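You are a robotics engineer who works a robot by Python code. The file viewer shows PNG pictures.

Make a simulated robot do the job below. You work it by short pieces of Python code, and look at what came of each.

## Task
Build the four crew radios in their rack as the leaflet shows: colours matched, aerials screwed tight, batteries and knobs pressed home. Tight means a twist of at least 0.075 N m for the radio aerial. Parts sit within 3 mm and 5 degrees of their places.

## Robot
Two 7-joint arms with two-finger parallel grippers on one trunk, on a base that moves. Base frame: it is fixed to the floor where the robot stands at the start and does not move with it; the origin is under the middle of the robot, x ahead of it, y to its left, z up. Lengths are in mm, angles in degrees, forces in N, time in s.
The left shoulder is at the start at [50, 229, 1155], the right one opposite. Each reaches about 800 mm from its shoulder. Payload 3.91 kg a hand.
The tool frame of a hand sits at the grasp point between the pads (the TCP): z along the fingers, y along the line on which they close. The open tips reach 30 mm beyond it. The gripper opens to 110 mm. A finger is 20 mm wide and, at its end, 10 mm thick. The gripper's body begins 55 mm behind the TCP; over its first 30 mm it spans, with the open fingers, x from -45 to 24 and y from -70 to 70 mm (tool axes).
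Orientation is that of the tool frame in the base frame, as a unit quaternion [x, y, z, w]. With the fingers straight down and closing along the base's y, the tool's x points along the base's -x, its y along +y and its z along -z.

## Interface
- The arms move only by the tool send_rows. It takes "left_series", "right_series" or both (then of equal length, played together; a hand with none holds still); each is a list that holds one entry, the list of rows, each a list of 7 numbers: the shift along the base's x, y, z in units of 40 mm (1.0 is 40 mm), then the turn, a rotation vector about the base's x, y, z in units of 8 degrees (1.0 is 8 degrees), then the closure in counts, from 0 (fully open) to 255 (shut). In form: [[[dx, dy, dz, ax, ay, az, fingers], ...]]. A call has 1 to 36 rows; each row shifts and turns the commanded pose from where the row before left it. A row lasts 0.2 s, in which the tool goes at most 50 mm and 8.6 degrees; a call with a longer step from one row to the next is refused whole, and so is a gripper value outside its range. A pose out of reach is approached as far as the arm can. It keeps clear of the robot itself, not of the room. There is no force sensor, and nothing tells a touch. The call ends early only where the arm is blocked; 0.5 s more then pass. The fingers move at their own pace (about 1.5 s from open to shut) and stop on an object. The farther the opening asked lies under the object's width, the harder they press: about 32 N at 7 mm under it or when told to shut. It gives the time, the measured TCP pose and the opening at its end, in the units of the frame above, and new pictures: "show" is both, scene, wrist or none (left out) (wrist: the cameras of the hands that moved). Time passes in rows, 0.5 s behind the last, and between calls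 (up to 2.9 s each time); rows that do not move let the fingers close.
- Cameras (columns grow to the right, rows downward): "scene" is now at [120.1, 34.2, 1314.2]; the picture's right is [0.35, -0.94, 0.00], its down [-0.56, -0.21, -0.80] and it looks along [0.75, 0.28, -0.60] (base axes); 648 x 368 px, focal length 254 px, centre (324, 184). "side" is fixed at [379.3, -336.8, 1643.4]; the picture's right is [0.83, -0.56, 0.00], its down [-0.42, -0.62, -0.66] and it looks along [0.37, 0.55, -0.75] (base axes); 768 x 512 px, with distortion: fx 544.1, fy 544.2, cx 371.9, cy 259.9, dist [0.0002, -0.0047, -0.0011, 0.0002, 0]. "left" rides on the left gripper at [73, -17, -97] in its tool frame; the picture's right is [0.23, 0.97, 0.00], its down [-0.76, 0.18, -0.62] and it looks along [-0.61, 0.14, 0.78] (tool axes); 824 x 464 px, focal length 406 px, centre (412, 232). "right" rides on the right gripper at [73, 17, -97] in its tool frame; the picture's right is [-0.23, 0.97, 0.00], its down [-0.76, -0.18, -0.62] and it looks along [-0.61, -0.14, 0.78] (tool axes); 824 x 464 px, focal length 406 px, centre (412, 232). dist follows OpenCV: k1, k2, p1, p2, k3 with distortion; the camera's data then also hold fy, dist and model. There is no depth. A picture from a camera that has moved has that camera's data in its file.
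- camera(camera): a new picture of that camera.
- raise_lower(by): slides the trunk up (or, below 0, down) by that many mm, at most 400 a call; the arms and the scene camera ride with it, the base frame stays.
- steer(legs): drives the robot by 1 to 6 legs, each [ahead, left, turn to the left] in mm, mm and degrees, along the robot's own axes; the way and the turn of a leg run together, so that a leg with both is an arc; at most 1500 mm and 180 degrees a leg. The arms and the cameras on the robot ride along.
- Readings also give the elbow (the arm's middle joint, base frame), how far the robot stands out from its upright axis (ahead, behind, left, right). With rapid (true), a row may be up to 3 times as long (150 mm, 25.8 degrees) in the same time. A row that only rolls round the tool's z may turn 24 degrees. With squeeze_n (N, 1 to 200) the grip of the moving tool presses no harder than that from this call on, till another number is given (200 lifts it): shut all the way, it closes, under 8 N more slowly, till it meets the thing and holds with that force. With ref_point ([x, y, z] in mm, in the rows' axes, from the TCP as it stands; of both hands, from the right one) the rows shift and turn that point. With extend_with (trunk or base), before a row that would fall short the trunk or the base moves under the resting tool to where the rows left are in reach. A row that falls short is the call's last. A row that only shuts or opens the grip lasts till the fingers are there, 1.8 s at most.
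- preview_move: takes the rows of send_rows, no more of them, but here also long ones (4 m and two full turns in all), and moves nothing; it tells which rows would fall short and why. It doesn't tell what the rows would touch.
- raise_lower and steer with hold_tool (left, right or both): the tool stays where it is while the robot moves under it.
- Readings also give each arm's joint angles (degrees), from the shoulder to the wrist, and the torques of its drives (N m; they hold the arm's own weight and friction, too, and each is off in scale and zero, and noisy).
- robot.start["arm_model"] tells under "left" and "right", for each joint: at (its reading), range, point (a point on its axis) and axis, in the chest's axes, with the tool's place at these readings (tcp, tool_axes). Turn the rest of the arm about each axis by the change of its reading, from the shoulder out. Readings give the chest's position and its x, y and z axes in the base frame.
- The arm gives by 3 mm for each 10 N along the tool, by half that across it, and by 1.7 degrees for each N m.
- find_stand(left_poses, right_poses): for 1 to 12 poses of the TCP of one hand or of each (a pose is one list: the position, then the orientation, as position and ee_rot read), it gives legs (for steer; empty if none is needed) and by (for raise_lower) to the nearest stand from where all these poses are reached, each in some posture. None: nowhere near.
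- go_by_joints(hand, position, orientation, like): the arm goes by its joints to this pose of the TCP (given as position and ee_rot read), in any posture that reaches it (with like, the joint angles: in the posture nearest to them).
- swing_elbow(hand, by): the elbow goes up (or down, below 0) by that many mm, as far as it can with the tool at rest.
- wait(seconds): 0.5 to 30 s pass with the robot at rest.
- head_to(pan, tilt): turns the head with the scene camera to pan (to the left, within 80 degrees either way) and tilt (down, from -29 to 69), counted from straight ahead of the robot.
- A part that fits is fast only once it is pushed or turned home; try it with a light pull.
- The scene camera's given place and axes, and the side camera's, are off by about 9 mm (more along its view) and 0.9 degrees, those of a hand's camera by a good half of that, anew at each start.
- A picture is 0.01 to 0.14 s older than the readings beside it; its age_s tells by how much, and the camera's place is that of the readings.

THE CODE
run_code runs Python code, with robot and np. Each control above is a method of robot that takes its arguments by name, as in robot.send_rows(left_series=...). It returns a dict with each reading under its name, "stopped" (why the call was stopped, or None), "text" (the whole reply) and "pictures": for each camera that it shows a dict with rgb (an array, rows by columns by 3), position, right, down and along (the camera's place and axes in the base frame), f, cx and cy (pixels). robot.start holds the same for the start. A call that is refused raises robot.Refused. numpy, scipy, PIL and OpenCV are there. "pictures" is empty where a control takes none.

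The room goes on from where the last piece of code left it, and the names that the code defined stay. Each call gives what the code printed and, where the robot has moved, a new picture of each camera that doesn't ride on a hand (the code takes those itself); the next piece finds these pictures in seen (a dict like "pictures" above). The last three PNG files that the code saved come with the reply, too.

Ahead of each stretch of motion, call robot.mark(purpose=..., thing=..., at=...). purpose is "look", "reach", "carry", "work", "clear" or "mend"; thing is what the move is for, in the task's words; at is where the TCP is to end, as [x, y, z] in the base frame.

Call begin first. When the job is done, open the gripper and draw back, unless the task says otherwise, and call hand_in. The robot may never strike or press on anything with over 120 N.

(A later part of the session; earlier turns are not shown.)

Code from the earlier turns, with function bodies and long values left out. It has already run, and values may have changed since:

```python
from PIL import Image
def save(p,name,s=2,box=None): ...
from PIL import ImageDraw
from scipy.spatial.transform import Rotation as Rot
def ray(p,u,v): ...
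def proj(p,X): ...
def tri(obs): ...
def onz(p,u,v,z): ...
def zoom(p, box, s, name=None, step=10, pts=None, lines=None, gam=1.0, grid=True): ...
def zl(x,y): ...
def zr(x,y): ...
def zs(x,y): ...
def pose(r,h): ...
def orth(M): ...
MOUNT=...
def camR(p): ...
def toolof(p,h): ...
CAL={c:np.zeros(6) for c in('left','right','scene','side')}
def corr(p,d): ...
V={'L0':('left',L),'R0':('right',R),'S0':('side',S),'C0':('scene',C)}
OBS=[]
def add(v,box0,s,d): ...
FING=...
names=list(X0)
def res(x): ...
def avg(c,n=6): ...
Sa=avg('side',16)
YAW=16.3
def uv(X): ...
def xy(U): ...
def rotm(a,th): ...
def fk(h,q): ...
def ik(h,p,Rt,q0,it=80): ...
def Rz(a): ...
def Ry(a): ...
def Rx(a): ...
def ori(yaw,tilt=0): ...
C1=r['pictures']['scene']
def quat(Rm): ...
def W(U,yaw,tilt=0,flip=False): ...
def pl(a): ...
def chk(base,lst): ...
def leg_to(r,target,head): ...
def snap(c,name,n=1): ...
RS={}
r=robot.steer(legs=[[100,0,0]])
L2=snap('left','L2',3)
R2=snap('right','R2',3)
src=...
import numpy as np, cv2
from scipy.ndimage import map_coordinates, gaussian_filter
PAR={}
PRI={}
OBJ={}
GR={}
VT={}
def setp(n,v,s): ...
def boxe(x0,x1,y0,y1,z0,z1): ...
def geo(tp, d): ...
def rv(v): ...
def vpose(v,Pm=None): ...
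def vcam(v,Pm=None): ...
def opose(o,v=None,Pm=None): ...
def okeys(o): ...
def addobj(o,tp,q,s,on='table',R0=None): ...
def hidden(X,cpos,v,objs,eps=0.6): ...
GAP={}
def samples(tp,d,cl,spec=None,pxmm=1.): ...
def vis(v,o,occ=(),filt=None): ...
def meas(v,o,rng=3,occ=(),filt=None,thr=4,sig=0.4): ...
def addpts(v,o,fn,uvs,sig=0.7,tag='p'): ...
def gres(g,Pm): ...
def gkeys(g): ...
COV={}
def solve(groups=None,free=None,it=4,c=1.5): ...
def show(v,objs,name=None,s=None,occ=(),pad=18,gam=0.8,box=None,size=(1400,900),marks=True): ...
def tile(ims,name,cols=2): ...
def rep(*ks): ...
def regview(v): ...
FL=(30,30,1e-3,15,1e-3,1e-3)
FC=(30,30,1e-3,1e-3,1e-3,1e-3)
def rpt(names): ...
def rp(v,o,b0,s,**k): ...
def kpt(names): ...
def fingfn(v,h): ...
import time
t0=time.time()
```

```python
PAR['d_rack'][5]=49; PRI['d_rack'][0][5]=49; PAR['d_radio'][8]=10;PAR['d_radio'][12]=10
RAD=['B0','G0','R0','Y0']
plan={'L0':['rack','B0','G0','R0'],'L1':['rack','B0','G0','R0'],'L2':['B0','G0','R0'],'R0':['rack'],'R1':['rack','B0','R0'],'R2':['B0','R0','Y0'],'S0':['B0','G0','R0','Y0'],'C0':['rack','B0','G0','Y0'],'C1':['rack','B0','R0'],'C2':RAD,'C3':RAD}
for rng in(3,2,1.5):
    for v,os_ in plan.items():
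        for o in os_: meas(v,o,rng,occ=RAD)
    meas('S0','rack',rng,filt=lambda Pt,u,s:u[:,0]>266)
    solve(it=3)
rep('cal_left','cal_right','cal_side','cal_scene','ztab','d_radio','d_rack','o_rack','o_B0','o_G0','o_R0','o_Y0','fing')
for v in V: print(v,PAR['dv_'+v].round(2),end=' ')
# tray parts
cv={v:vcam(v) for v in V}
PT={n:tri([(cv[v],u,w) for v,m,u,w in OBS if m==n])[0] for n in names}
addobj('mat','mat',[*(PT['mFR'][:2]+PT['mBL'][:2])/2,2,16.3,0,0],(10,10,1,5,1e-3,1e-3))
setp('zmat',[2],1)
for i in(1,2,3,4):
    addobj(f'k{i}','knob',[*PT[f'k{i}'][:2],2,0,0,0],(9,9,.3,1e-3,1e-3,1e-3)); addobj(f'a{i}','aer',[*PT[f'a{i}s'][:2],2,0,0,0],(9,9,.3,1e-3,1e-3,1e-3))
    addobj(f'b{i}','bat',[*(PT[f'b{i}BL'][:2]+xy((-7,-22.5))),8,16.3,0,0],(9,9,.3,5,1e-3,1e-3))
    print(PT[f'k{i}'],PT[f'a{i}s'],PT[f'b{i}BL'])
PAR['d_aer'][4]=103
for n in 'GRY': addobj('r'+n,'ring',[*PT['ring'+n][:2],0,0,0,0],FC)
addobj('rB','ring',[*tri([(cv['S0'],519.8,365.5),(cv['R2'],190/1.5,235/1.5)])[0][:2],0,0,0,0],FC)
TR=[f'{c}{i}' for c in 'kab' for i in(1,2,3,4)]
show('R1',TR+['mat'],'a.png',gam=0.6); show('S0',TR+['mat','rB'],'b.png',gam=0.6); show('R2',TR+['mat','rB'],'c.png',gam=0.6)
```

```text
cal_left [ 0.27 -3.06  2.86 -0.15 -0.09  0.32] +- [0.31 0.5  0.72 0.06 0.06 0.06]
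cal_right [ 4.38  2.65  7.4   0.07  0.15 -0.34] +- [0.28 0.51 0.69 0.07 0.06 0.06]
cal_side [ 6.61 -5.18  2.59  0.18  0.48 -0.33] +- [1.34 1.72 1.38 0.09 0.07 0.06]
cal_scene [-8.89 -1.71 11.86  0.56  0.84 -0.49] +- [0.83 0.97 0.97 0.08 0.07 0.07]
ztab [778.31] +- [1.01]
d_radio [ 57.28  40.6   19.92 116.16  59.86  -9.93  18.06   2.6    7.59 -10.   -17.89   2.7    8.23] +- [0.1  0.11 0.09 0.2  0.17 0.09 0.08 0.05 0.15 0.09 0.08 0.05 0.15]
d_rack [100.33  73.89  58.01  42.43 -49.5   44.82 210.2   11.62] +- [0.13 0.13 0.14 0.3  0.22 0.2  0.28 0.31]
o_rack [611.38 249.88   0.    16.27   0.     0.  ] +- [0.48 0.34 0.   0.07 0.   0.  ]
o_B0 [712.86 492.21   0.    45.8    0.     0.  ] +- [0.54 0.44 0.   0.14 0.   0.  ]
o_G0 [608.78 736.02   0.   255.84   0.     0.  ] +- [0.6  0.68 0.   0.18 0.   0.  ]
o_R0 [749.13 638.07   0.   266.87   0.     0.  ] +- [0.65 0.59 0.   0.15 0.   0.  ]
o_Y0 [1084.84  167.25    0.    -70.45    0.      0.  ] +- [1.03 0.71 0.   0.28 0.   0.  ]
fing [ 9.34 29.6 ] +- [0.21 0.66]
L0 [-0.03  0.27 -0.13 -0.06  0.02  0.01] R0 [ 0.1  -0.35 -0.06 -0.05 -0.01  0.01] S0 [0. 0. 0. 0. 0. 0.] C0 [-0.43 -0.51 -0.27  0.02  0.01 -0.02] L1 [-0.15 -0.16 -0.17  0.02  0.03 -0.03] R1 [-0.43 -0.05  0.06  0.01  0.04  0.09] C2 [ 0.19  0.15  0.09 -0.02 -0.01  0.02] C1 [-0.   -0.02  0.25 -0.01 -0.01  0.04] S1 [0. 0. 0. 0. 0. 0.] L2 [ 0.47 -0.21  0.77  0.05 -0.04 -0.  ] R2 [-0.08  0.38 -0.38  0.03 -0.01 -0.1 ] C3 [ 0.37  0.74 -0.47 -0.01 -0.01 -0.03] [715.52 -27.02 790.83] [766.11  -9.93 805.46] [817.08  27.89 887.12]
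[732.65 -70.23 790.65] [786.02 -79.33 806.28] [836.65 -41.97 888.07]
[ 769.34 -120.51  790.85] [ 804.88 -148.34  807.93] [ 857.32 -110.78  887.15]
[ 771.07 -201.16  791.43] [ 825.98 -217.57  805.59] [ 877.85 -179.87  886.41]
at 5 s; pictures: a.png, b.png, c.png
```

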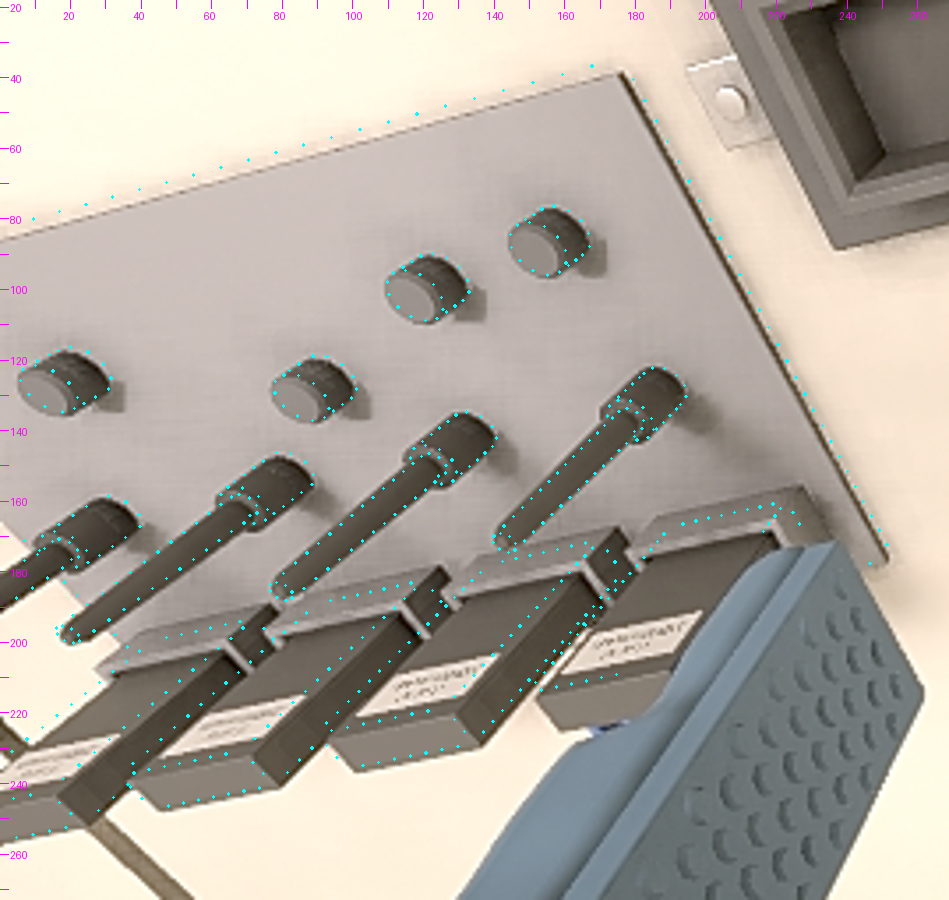

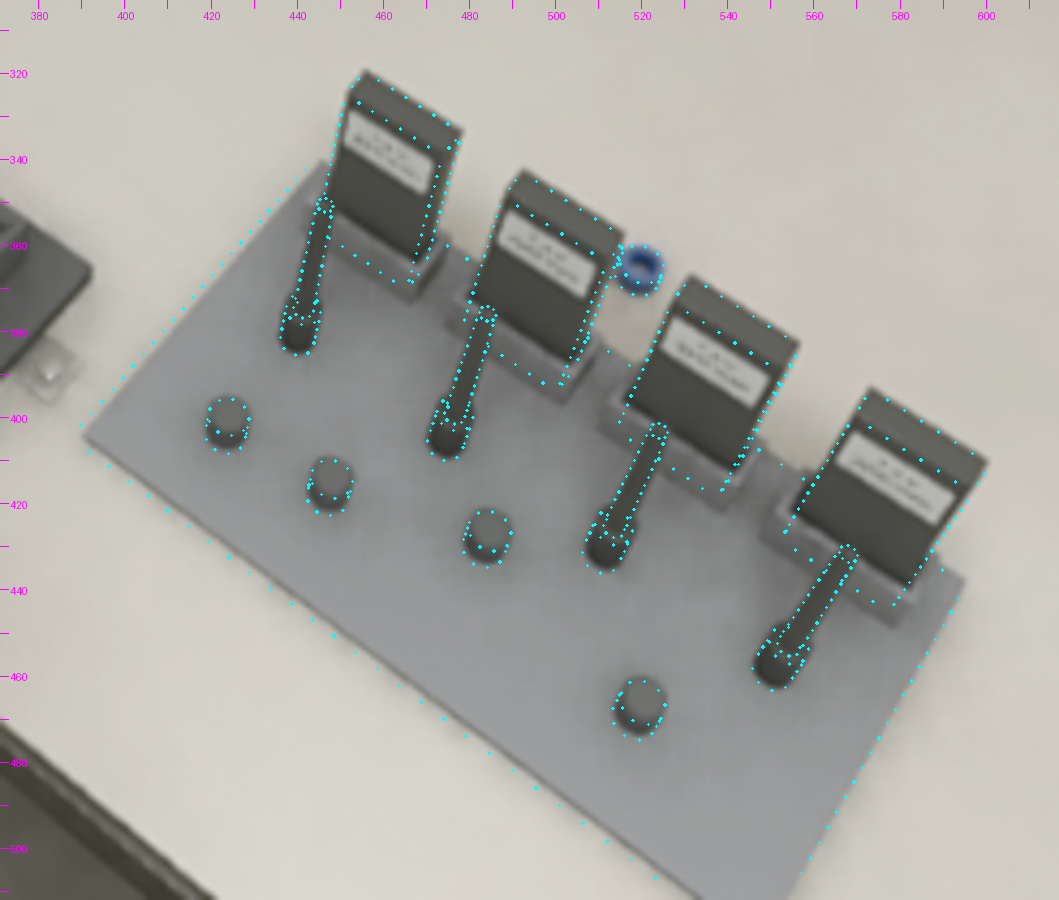

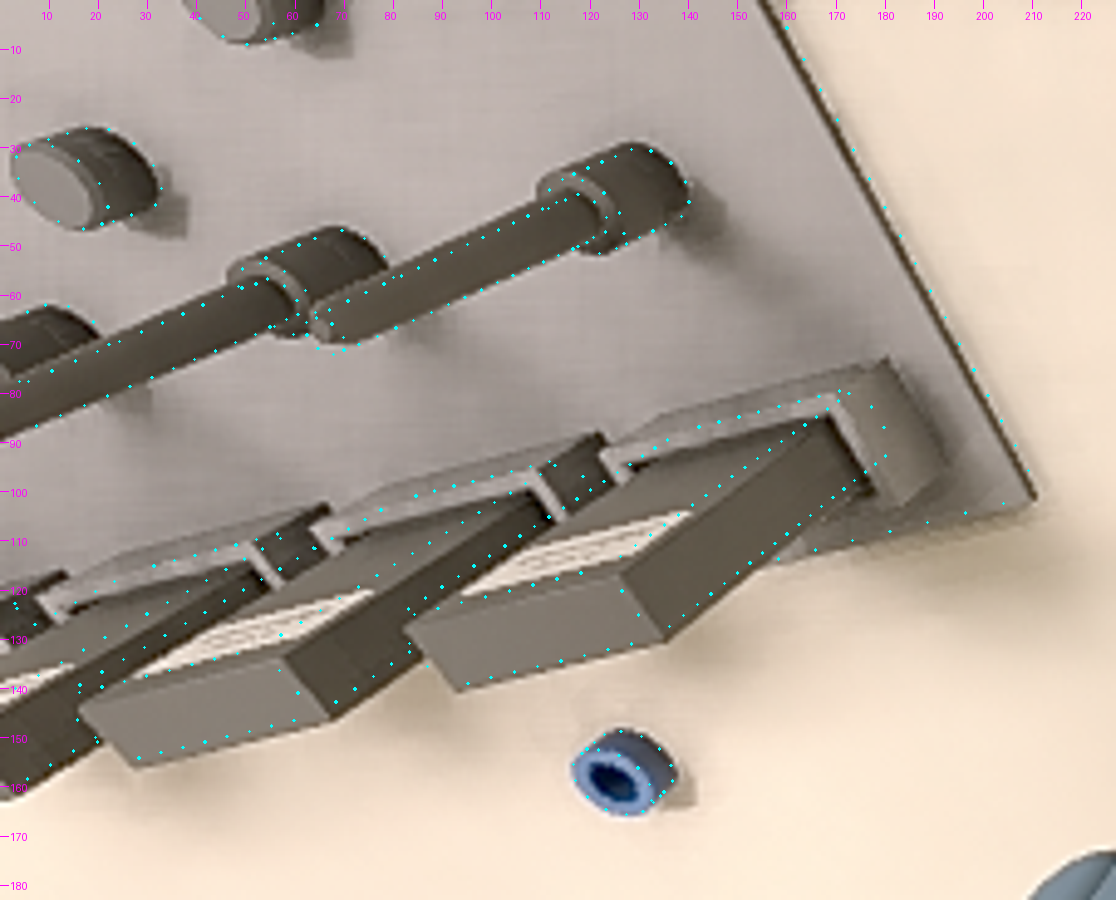

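```python
PAR['d_bat'][:]=[46,12,101]; PAR['d_mat'][:]=[166,299]
for i in(1,2,3,4): PAR[f'o_b{i}'][:2]+=xy((1.5,0))
fb=lambda Pt,u,s:Pt[:,2]>22
def meas_tray(v,rng,objs=None):
    for o in (objs or TR): meas(v,o,rng,occ=TR,filt=fb if o[0]=='b' else None)
for rng in(2.5,1.5,1.5):
    for v in('R0','R1','R2','S0'): meas_tray(v,rng)
    for v in('C1','C2'): meas_tray(v,min(rng,1.5),[o for o in TR if o[0]!='a'])
    for v,o in[('R2','rB'),('S0','rB'),('L0','rG'),('L1','rG'),('S0','rG'),('L1','rR'),('L2','rR'),('L1','rY'),('R1','rY'),('S0','rY')]: meas(v,o,rng+0.5,occ=TR+RAD)
    solve(it=3)
rep('cal_left','cal_right','ztab','d_bat','d_aer','d_knob','d_ring')
for o in TR+['rB','rG','rR','rY','rack']+RAD: print(o,uv(PAR['o_'+o][:3]).round(1),(PAR['o_'+o][3]-YAW).round(1),COV['o_'+o][:2].round(1))
show('L0',['rack'],'a.png',gam=0.6); show('R1',['rack'],'b.png',gam=0.6,box=(185,0,430,100)); tile([show('R2',['Y0'],size=(600,800)),show('S0',['Y0'],size=(600,800))],'c.png')
```

```text
cal_left [ 0.3  -3.1   2.44 -0.21 -0.11  0.34] +- [0.32 0.5  0.72 0.06 0.06 0.06]
cal_right [ 4.16  2.68  7.36  0.06  0.21 -0.3 ] +- [0.27 0.5  0.69 0.05 0.05 0.06]
ztab [779.6] +- [0.97]
d_bat [45.35 13.77 97.75] +- [0.16 0.1  0.27]
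d_aer [ 7.77 25.69  4.9   3.61 99.59] +- [0.05 0.22 0.08 0.09 0.31]
d_knob [ 8.35 14.59] +- [0.05 0.22]
d_ring [9.33 9.33] +- [0.07 0.3 ]
k1 [ 680.  -226.4    2.3] -16.3 [0.6 0.5]
k2 [ 684.2 -272.6    2.3] -16.3 [0.7 0.6]
k3 [ 705.2 -331.4    2.3] -16.3 [0.7 0.6]
k4 [ 684.8 -409.5    2.3] -16.3 [0.8 0.7]
a1 [ 732.3 -224.3    2.2] -16.3 [0.7 0.5]
a2 [ 732.3 -296.5    2.2] -16.3 [0.7 0.6]
a3 [ 732.4 -368.7    2.2] -16.3 [0.8 0.7]
a4 [ 732.4 -440.8    2.1] -16.3 [0.9 0.8]
b1 [ 787.4 -224.4    8.1] 0.7 [0.7 0.5]
b2 [ 787.4 -296.8    7.9] 0.6 [0.7 0.6]
b3 [ 787.4 -368.9    7.9] 0.5 [0.8 0.7]
b4 [ 787.3 -440.9    8. ] 1.0 [0.9 0.8]
rB [ 851.  -316.6    0. ] -16.3 [0.8 0.7]
rG [647.8 488.8   0. ] -16.3 [0.5 0.6]
rR [908.5 473.6   0. ] -16.3 [0.7 0.7]
rY [969.4 219.3   0. ] -16.3 [0.7 0.6]
rack [657.   68.5   0. ] -0.1 [0.4 0.3]
B0 [822.3 272.3   0. ] 29.5 [0.5 0.4]
G0 [790.9 535.3   0. ] 239.6 [0.6 0.7]
R0 [898.  402.1   0. ] 250.6 [0.6 0.6]
Y0 [1088.5 -143.6    0. ] -86.8 [0.9 0.6]
at 5 s; pictures: a.png, b.png, c.png
```

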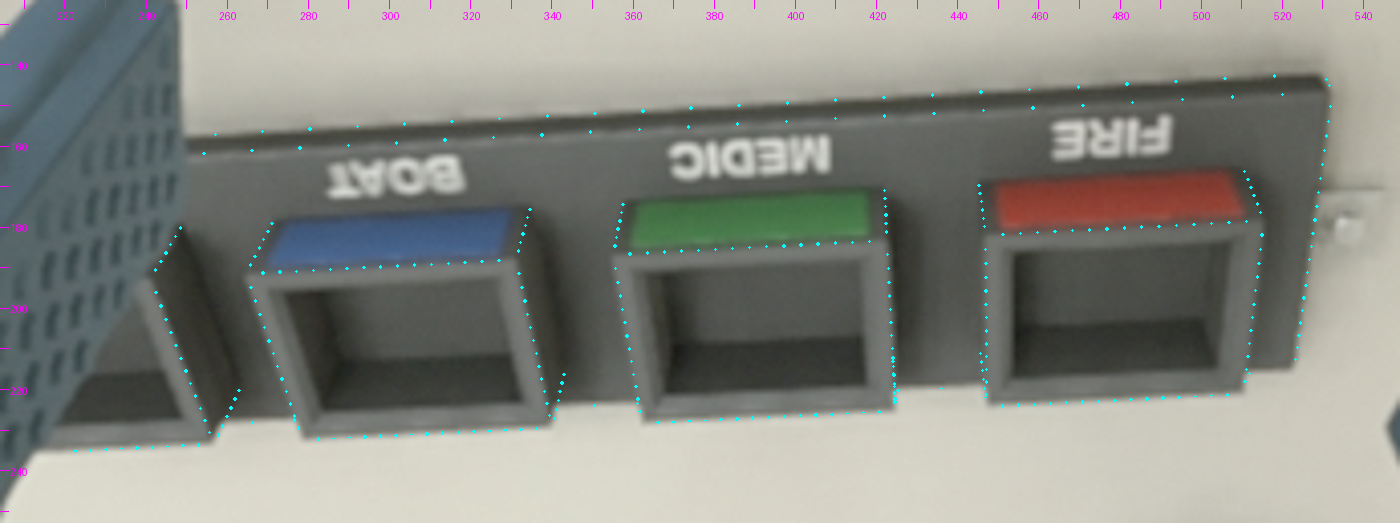

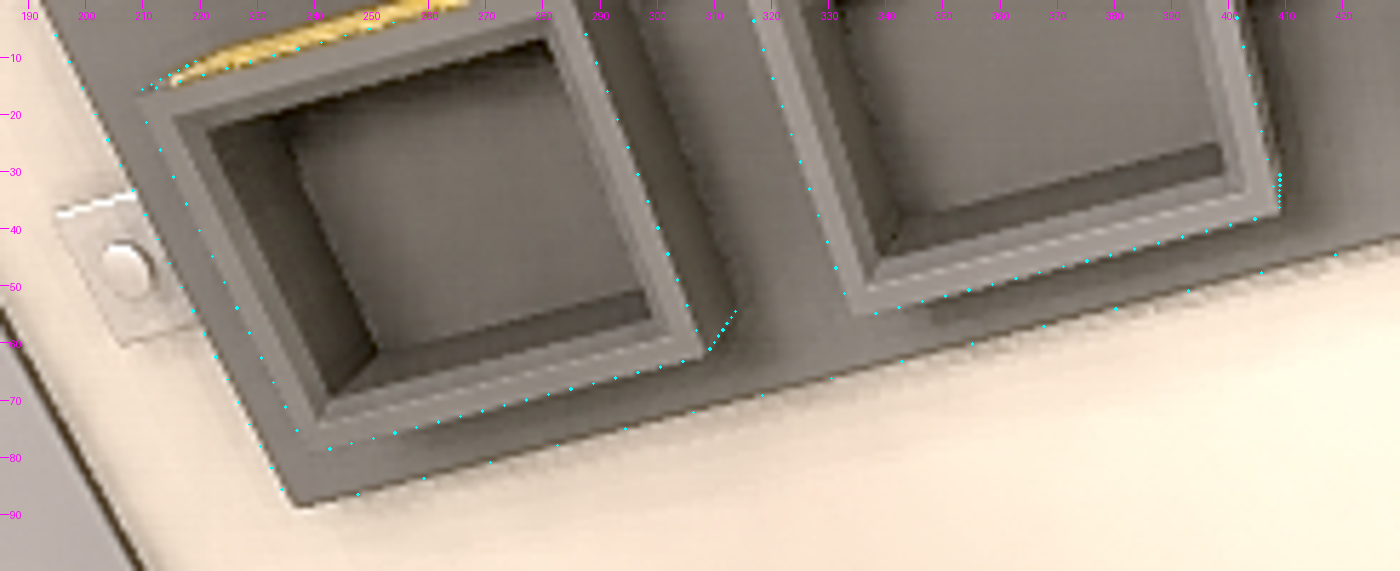

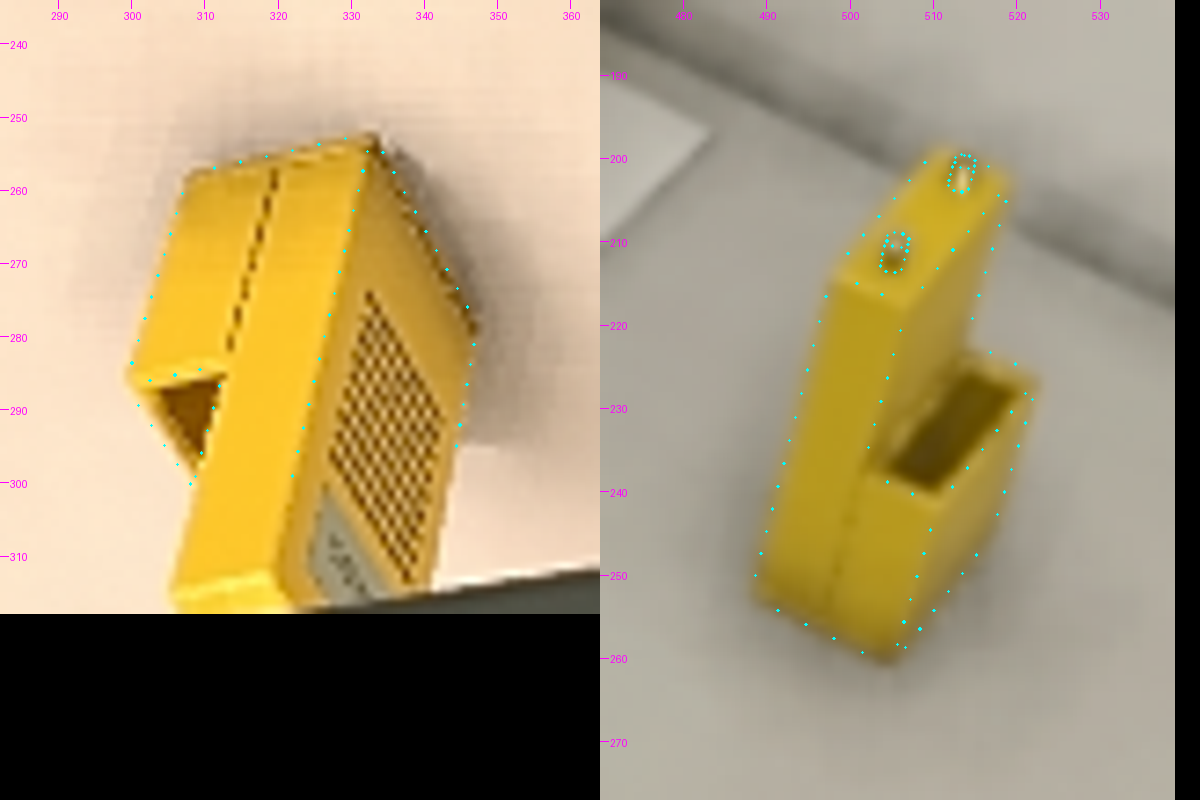

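```python
src2='''
def P5(w): return xy(w[:3]),ori(w[3]+YAW,w[4])
def cnt(gap): return float(np.clip(255*(1-gap/110),0,255))
def dense(wps,rr):
    wps=[np.array(w,float) for w in wps]; pts=[wps[0]]; sc=np.array([1,1,1,3,3.])
    rr=np.broadcast_to(rr,(max(1,len(wps)-2),))
    for i in range(1,len(wps)-1):
        a,b,c=wps[i-1:i+2]; la=np.linalg.norm((b-a)[:5]*sc); lc=np.linalg.norm((c-b)[:5]*sc)
        p0=b+(a-b)*min(.5,rr[i-1]/max(la,1e-6)); p1=b+(c-b)*min(.5,rr[i-1]/max(lc,1e-6))
        pts+=[pts[-1]+(p0-pts[-1])*t for t in np.linspace(0,1,30)[1:]]
        pts+=[(1-t)**2*p0+2*t*(1-t)*b+t*t*p1 for t in np.linspace(0,1,20)[1:]]
    pts+=[pts[-1]+(wps[-1]-pts[-1])*t for t in np.linspace(0,1,30)[1:]]
    return np.array(pts)
def plan(h,wps,v=42,w=8.2,rr=35,n=None,start=None,e0=2,e1=2.5):
    # waypoints: (u,v,z,yaw,tilt[,counts])
    cur=np.array(CMD[h] if start is None else start,float); Wp=[cur]
    for q in wps: Wp.append(np.r_[q,Wp[-1][5]] if len(q)==5 else np.array(q,float))
    D=dense(Wp,rr); d=np.diff(D,axis=0); s=np.r_[0,np.cumsum(np.maximum(np.linalg.norm(d[:,:3],axis=1)/v,np.hypot(d[:,3],d[:,4])/w)+1e-9)]
    N=1
    while True:
        k=np.arange(N)+.5; sp=np.minimum(1,np.minimum((k+.25)/e0,(N-k+.1)/e1))
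        if sp.sum()>=s[-1] and (n is None or N>=n): break
        N+=1
    ss=np.cumsum(sp)/sp.sum()*s[-1]
    return np.array([np.interp(ss,s,D[:,j]) for j in range(6)]).T
def torows(h,Tj,start=None):
    prev=P5(CMD[h] if start is None else start); rows=[]
    for q in Tj:
        p,Rm=P5(q); rows.append([*((p-prev[0])/40),*(np.degrees(Rot.from_matrix(Rm@prev[1].T).as_rotvec())/8),float(np.clip(round(q[5]),0,255))]); prev=(p,Rm)
    return [[float(x) for x in q] for q in rows]
def hold(Tj,n): return np.r_[Tj,np.repeat(Tj[-1:],n,0)]
def pad(d):
    N=max(len(t) for t in d.values()); return {h:hold(np.array(t),N-len(t)) for h,t in d.items()},N
def prev(**d):
    d,N=pad(d); st=max(1,-(-N//36)); idx=list(range(N-1,-1,-st))[::-1]
    o=robot.preview_move(**{h+'_series':[torows(h,t[idx])] for h,t in d.items()}); print(N,'rows;',o['text'])
LOG=[]
def go(squeeze=None,quiet=False,**d):
    global r
    d,N=pad(d); ch=-(-N//36); per=-(-N//ch)
    for i in range(0,N,per):
        kw={h+'_series':[torows(h,t[i:i+per])] for h,t in d.items()}
        if squeeze: kw['squeeze_n']=squeeze
        r=robot.send_rows(**kw)
        for h,t in d.items(): CMD[h]=t[i:i+per][-1].copy()
        LOG.append((r,{h:CMD[h].copy() for h in CMD}))
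        if r['stopped']: print('STOPPED',r['stopped']); print(r['text']); raise RuntimeError('stopped')
    if not quiet:
        for h in d: st(h)
def err(h,rr_=None):
    rr_=rr_ or r; t,Q=pose(rr_,h); p,Rm=P5(CMD[h]); return uv(t-p),uv(np.degrees(Rot.from_matrix(Q.as_matrix()@Rm.T).as_rotvec()))
def st(h):
    e,a=err(h); print(h,'t',r['time'],'cmd',CMD[h].round(1),'err',e.round(1),a.round(2),'gap',r[h+'_finger_gap'],'\\n   q',r[h+'_joint angles'],'tq',r[h+'_joint torques'],'chest',uv(r['chest position']).round(1))
def grip(h,c,n=1): q=CMD[h].copy(); q[5]=c; return np.repeat(q[None],n,0)
def mark(p,t,U): robot.mark(purpose=p,thing=t,at=[float(x) for x in xy(U[:3]).round(1)])
def look(h,name,n=2): snap(h,name,n); regview(name); VC[name]=CMD[h].copy() if h in CMD else None; return V[name][1]
VC={}
def loc(o,pt,v=None): t,Rm=opose(o,v); return uv(t+Rm@np.array(pt,float))
'''
open('mv.py','w').write(src2); exec(src2)
CMD={}
for h,v in(('left','L2'),('right','R2')):
    t,Rt=vpose(v); yaw=np.degrees(np.arctan2(-Rt[1,0],-Rt[0,0]))-YAW; CMD[h]=np.r_[uv(t),yaw,0,0]; print(CMD[h])
gB=loc('B0',(-10.3,0,101)); yB=PAR['o_B0'][3]-YAW
gY=loc('Y0',(-10.3,-10,102)); yY=PAR['o_Y0'][3]-YAW-90
print(gB,yB,gY,yY)
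TL=plan('left',[(*gB[:2],955,yB,0,cnt(80))],v=25)
TRr=plan('right',[(860,-100,1060,-95,-15,cnt(70)),(gY[0]-48,gY[1],gY[2]+66,yY,-45,cnt(45))],rr=200)
prev(left=TL,right=TRr)
```

```text
[ 754.39  372.63 1105.72   -0.23    0.      0.  ]
[ 761.44   60.01 1139.93   -0.18    0.      0.  ]
[813.29 267.22 880.6 ] 29.506467124316902 [1077.95 -133.92  881.6 ] -176.79778826913957
25 rows; every row is in reach
at 5 s; pictures: scene, side
```

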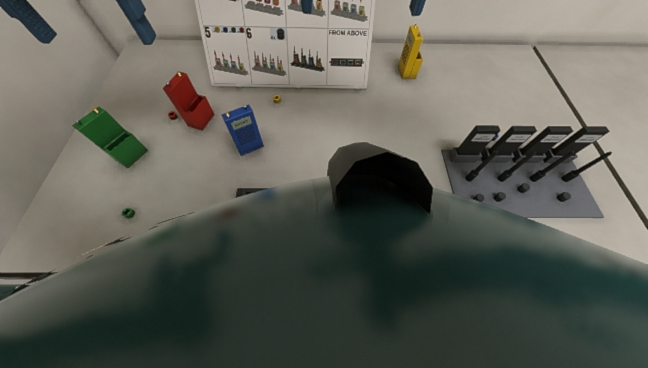

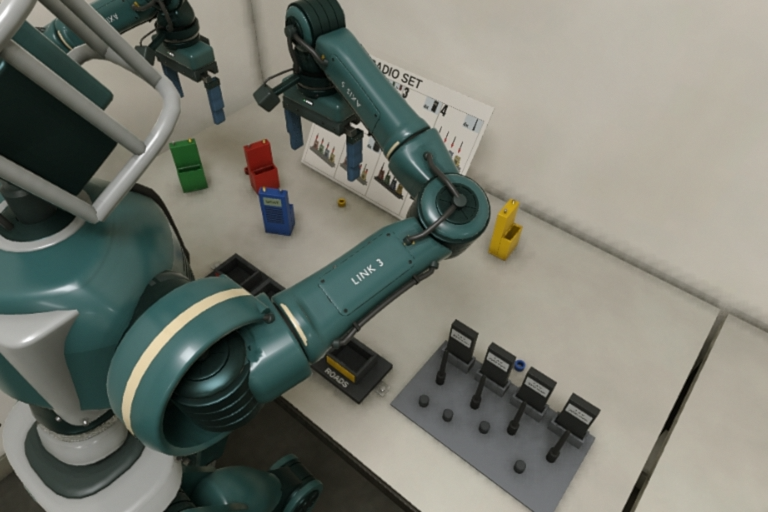

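```python
mark('reach','blue and yellow radio bodies',TL[-1])
go(left=TL,right=TRr)
look('left','L3'); look('right','R3')
show('L3',['B0'],'a.png',box=(0,0,824,464)); show('R3',['Y0'],'b.png',box=(0,0,824,464))
for v,h in(('L3','left'),('R3','right')): print(uv(toolof(V[v][1],h)[0])-CMD[h][:3])
```

```text
left t 10.6 cmd [813.3 267.2 955.   29.5   0.   69.5] err [-0.3  1.3  0.5] [ 0.11  0.01 -0.27] gap 79.5 
   q [84.5, 41.5, -84.2, 100.8, -93.7, 93.0, -91.4] tq [12.95, 1.64, 5.86, 0.37, 0.2, -0.15, -0.04] chest [ 347.    96.2 1152.5]
right t 10.6 cmd [1030.  -133.9  947.6 -176.8  -45.   150.7] err [-0.4 -0.4  1.1] [ 0.09  0.03 -0.15] gap 44.5 
   q [87.8, 37.7, -99.5, 76.1, -123.9, 45.6, 52.6] tq [11.5, 0.5, 4.2, 0.47, -0.52, -0.54, -0.06] chest [ 347.    96.2 1152.5]
[ 0.38 -0.53  0.39]
[-0.89 -1.46  1.85]
at 11 s; pictures: scene, side, a.png, b.png
```

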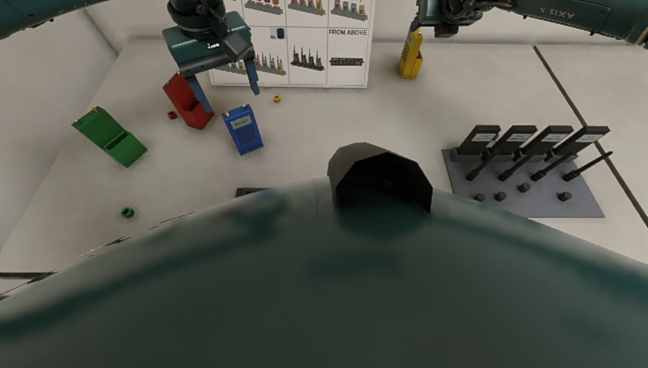

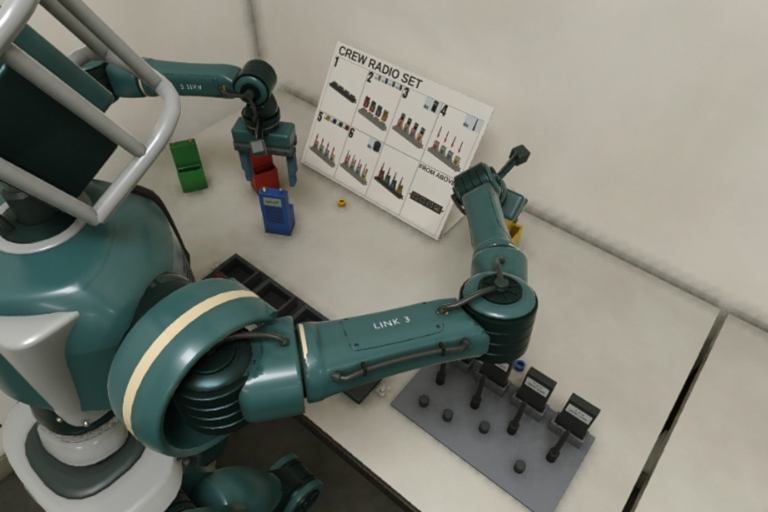

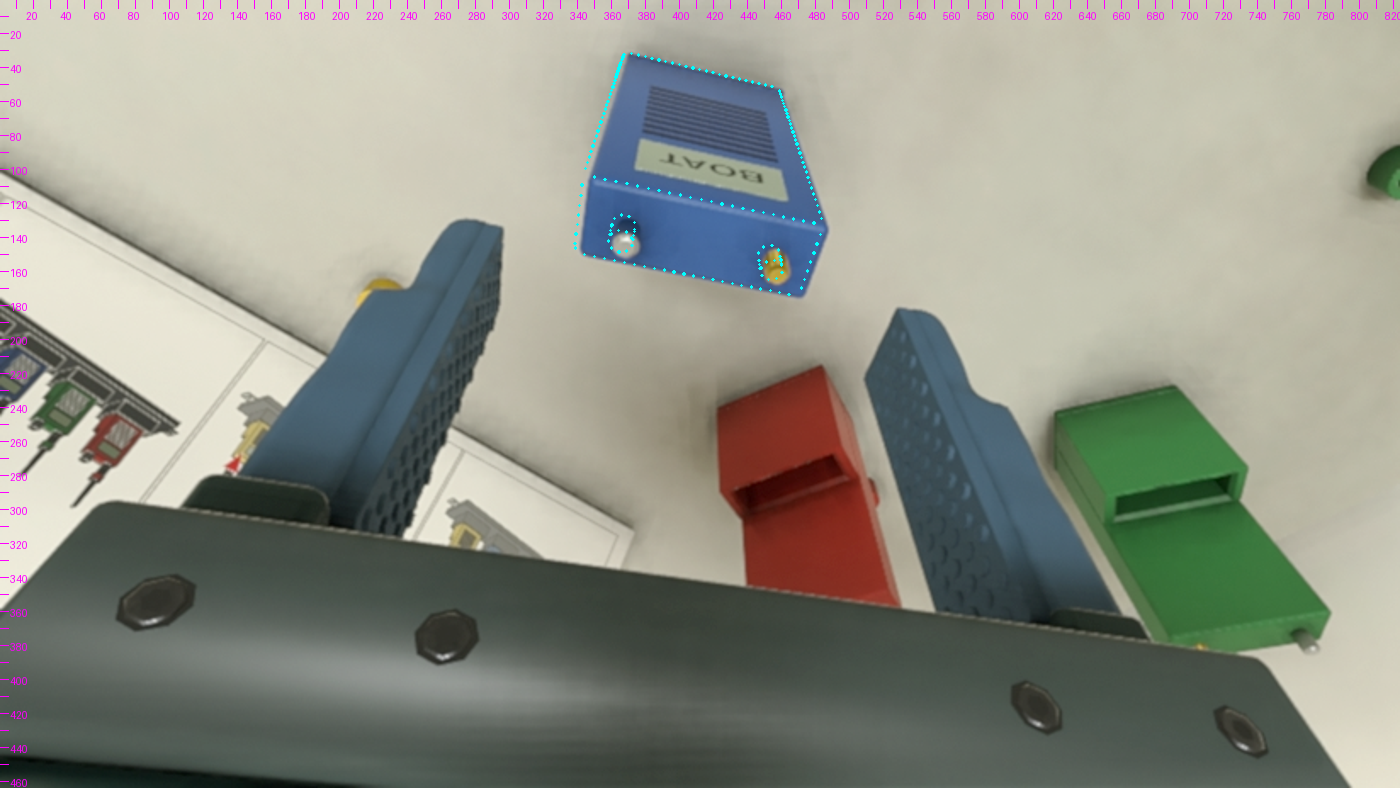

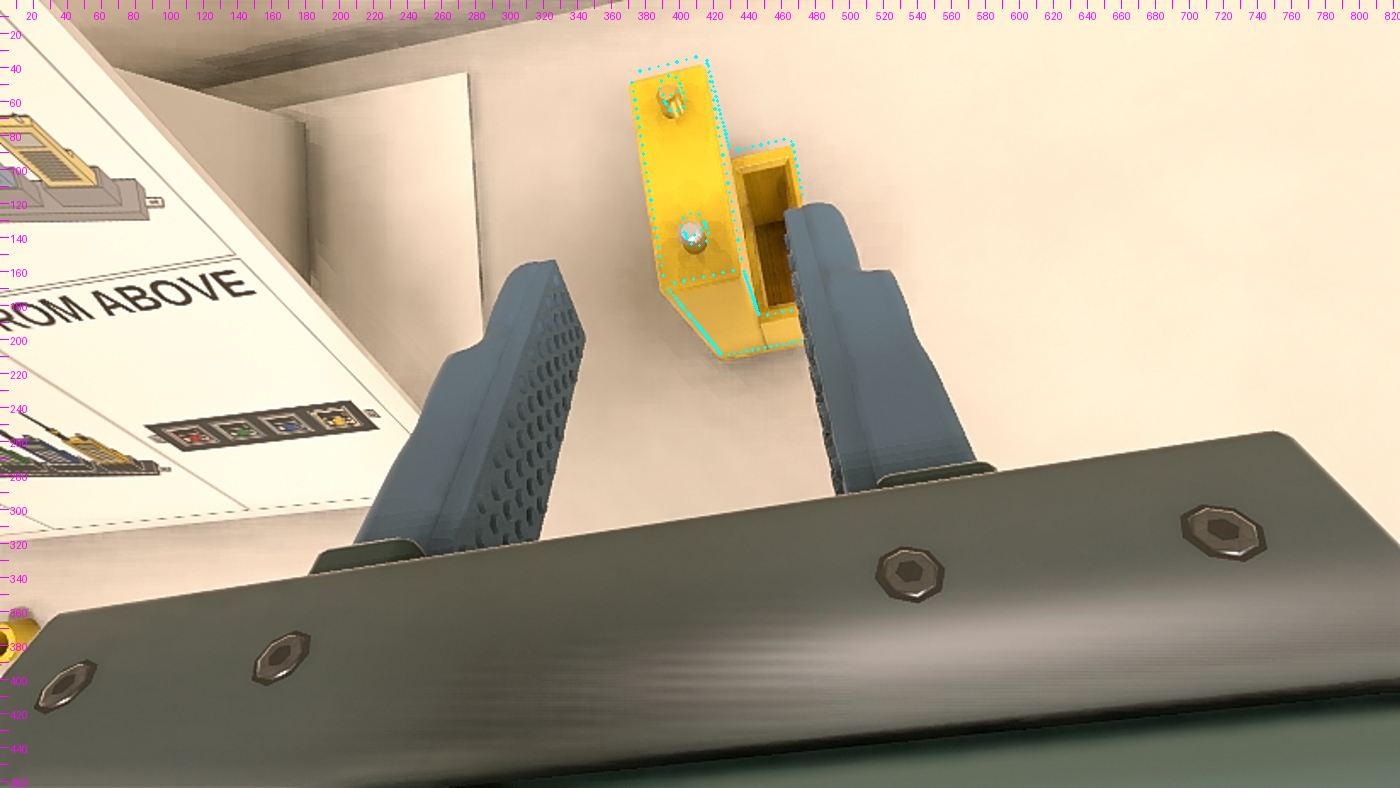

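```python
def regview(v):
    c,p=V[v]
    if c in MOUNT:
        t,Rt=toolof(p,c); t2,Q=pose(RS[v],c); ts=[t,t2]; Rs=[Rt,Q.as_matrix()]; ws=[1,1]
        if VC.get(v) is not None: a,b=P5(VC[v]); ts.append(a); Rs.append(b); ws.append(1)
        VT[v]=(np.average(ts,0,ws),orth(np.average(Rs,0,ws))); setp('dv_'+v,np.zeros(6),(.5,.5,.5,.07,.07,.07)); GAP[v]=RS[v][c+'_finger_gap']
    else:
        VT[v]=(np.array(p['position'],float),camR(p)); setp('dv_'+v,np.zeros(6),(1,1,1,.1,.1,.1) if c=='scene' else 1e-3)
def look(h,name,n=2): snap(h,name,n); VC[name]=CMD[h].copy() if h in CMD else None; regview(name); return V[name][1]
regview('L3'); regview('R3')
def refine(items,rngs=(5,2.5,1.5),occ=(),glob=True,filt=None):
    for k,rng in enumerate(rngs):
        for v,o in items: meas(v,o,rng,occ=occ,filt=filt)
        if k<len(rngs)-1 or not glob: solve([(v,o) for v,o in items],free={'dv_'+v for v,o in items}|({'o_'+o for v,o in items if OBJ[o]['on']=='tool'}),it=3,c=3)
        else: solve(it=3)
refine([('L3','B0'),('L3','G0'),('L3','R0'),('R3','Y0')],rngs=(6,3,1.5,1.5))
rep('cal_left','cal_right','ztab','d_radio','dv_L3','dv_R3','fing')
for o in ['rack']+RAD: print(o,uv(PAR['o_'+o][:3]).round(1),(PAR['o_'+o][3]-YAW).round(1),COV['o_'+o][:2].round(1))
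show('L3',['B0','G0','R0'],'a.png'); show('R3',['Y0'],'b.png')
```

```text
cal_left [ 0.17 -3.55  1.93 -0.24 -0.13  0.38] +- [0.31 0.43 0.68 0.05 0.05 0.05]
cal_right [ 4.35  2.27  7.15  0.07  0.19 -0.29] +- [0.26 0.42 0.66 0.05 0.05 0.05]
ztab [780.45] +- [0.84]
d_radio [ 57.12  40.72  19.99 115.55  59.44  -9.91  18.03   2.66   7.67  -9.98 -17.85   2.81   8.28] +- [0.07 0.09 0.07 0.15 0.14 0.07 0.06 0.04 0.13 0.07 0.06 0.03 0.13]
dv_L3 [ 0.04 -0.76 -0.09  0.07 -0.   -0.07] +- [0.31 0.3  0.31 0.05 0.05 0.04]
dv_R3 [ 0.36 -0.05 -0.12  0.08  0.03 -0.  ] +- [0.45 0.41 0.37 0.06 0.06 0.07]
fing [ 9.57 29.89] +- [0.22 0.57]
rack [656.3  68.8   0. ] -0.1 [0.3 0.3]
B0 [821.4 272.3   0. ] 29.4 [0.3 0.3]
G0 [790.2 534.9   0. ] 239.6 [0.4 0.5]
R0 [896.9 401.9   0. ] 250.5 [0.4 0.4]
Y0 [1086.8 -143.     0. ] -86.8 [0.5 0.4]
at 11 s; pictures: a.png, b.png
```

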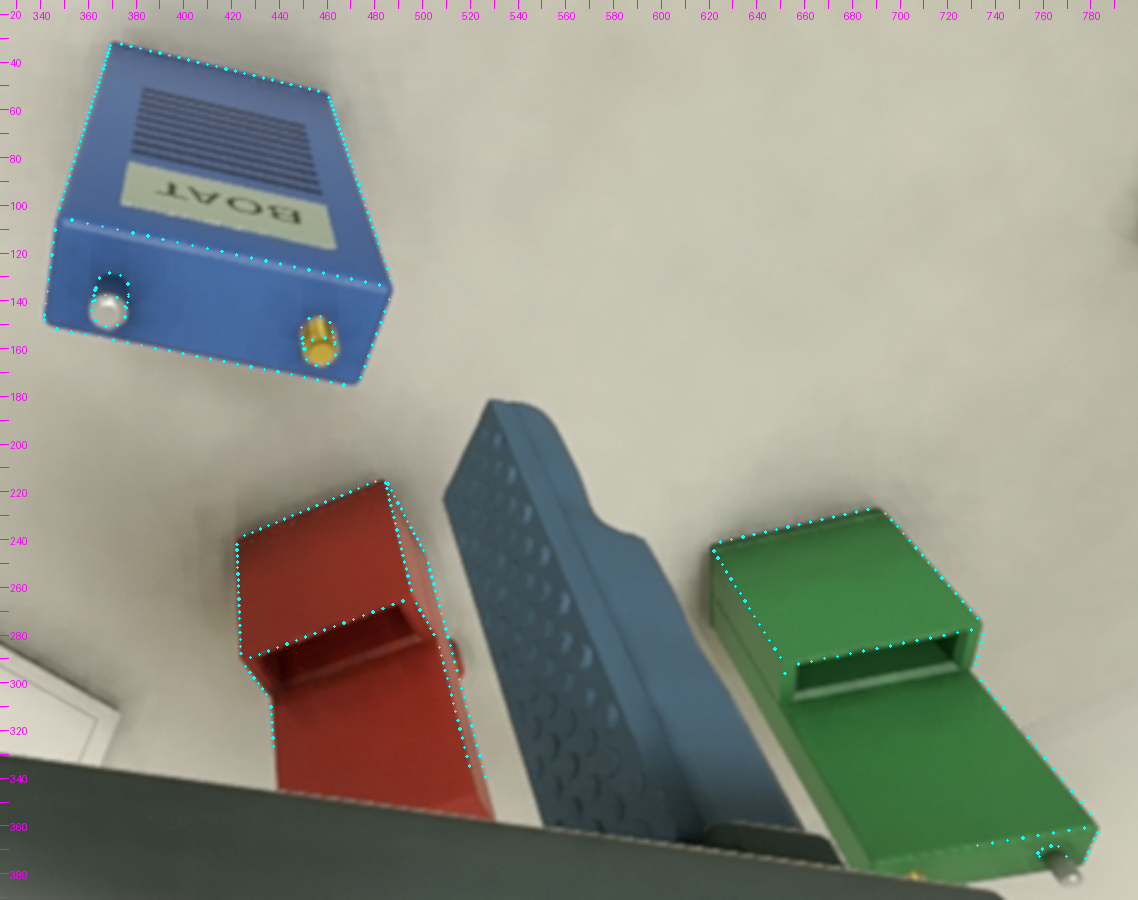

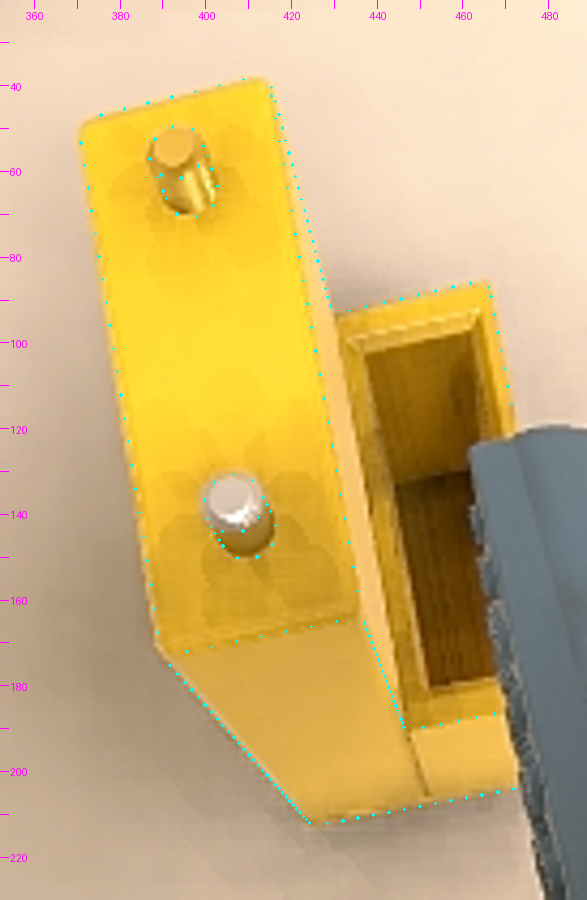

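```python
def voff(v):
    t,Rt=vpose(v); p,Rm=P5(VC[v]); return uv(t-p),uv(np.degrees(Rot.from_matrix(Rt@Rm.T).as_rotvec()))
print(voff('L3'),voff('R3'))
def pocket(c,z=0): return loc('rack',(0,{'R':1.5,'G':.5,'B':-.5,'Y':-1.5}[c]*PAR['d_rack'][0],z))
gB=loc('B0',(-10.3,0,101)); yB=PAR['o_B0'][3]-YAW
mark('reach','blue radio body',gB)
T1=plan('left',[(*gB,yB,0)],v=25); go(left=np.r_[T1,[np.r_[T1[-1][:5],255]]],squeeze=200)
look('left','L4')
show('L4',['B0'],'a.png')
```

```text
(array([-0.14, -0.49,  0.21]), array([ 0.13,  0.01, -0.29])) (array([-0.09, -0.78,  0.87]), array([ 0.08,  0.04, -0.13]))
left t 13.3 cmd [812.4 267.2 881.4  29.4   0.  255. ] err [-0.3  0.5  0.2] [ 0.11  0.01 -0.19] gap 57.4 
   q [77.3, 40.9, -87.8, 99.1, -100.5, 85.6, -92.1] tq [12.83, 1.93, 5.7, 1.05, 0.22, -0.17, -0.06] chest [ 347.1   96.1 1152.5]
at 13 s; pictures: scene, side, a.png
```

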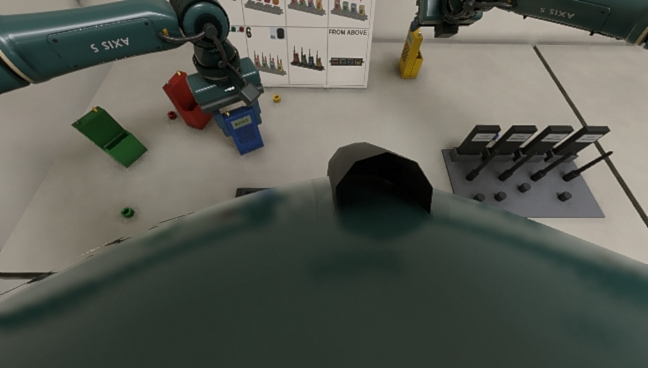

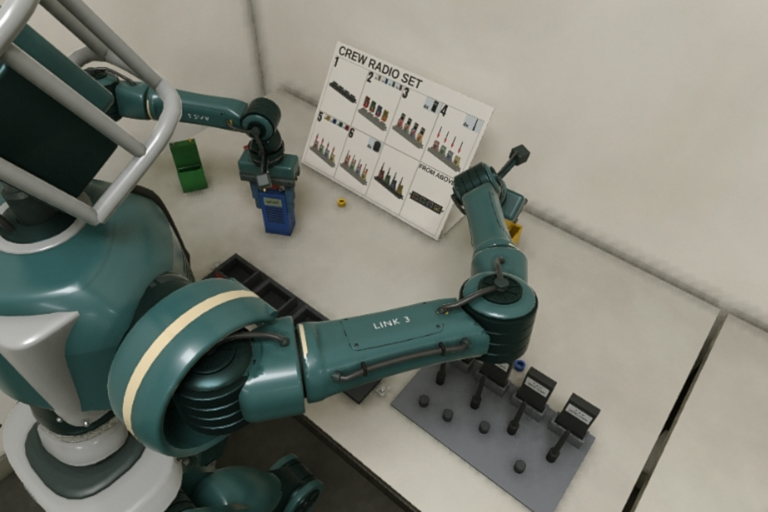

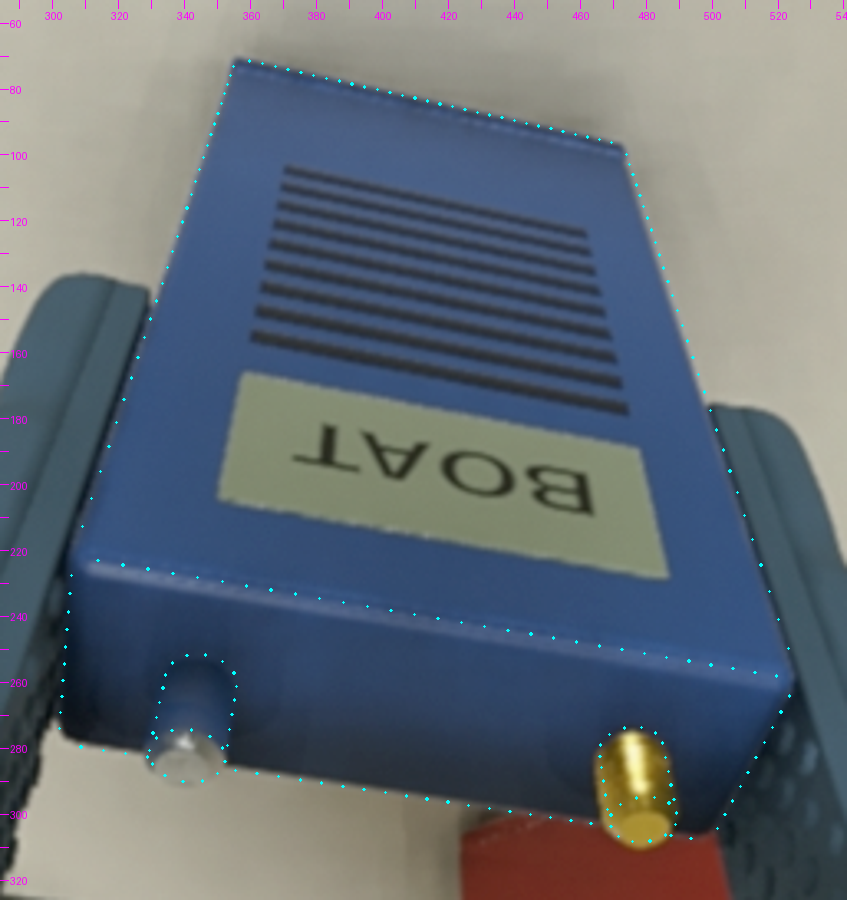

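```python
def held(name,o,v):
    # register the object o as riding in the tool of view v
    t,Rm=opose(o,v); tt,Rt=vpose(v); R0=Rt.T@Rm; q=R0.T@Rt.T@(t-tt)
    addobj(name,OBJ[o]['tp'],[*q,0,0,0],(2,2,1,2,1,1),on='tool',R0=R0)
held('Bh','B0','L4'); print(PAR['o_Bh'])
pB=pocket('B'); gY=loc('Y0',(-10.3,-10,102))+[0,0.7,-0.5]; yY=PAR['o_Y0'][3]-YAW-90
TL=plan('left',[(*gB[:2],955,yB,0),(pB[0]-10.3,pB[1],955,0,0),(pB[0]-10.3,pB[1],934,0,0)],v=38,rr=[40,15])
TRr=plan('right',[(*gY,yY,-45)],v=18); TRr=np.r_[hold(TRr,1),np.repeat([np.r_[TRr[-1][:5],255]],4,0)]
prev(left=TL,right=TRr)
mark('carry','blue radio body',TL[-1])
go(left=TL,right=TRr,squeeze=200)
look('left','L5'); look('right','R4')
show('L5',['Bh','rack'],'a.png'); show('R4',['Y0'],'b.png')
```

```text
[  10.14   -0.15 -100.88    0.      0.      0.  ]
12 rows; every row is in reach
left t 16.1 cmd [645.9  18.8 934.    0.    0.  255. ] err [-0.2 -0.2  0. ] [0.   0.   0.03] gap 57.4 
   q [82.4, 1.7, -89.6, 107.0, -97.3, 92.4, -74.7] tq [11.36, 0.72, 6.03, 1.06, 0.15, -0.25, -0.01] chest [ 346.7   95.7 1154.9]
right t 16.1 cmd [1076.2 -132.6  881.9 -176.8  -45.   255. ] err [ 0.6 -0.1 -0.2] [-0.01  0.14 -0.17] gap 20.7 
   q [79.7, 26.1, -98.9, 52.8, -119.1, 35.2, 42.5] tq [11.86, 1.24, 3.1, 0.55, -0.35, -0.59, -0.06] chest [ 346.7   95.7 1154.9]
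at 16 s; pictures: scene, side, a.png, b.png
```

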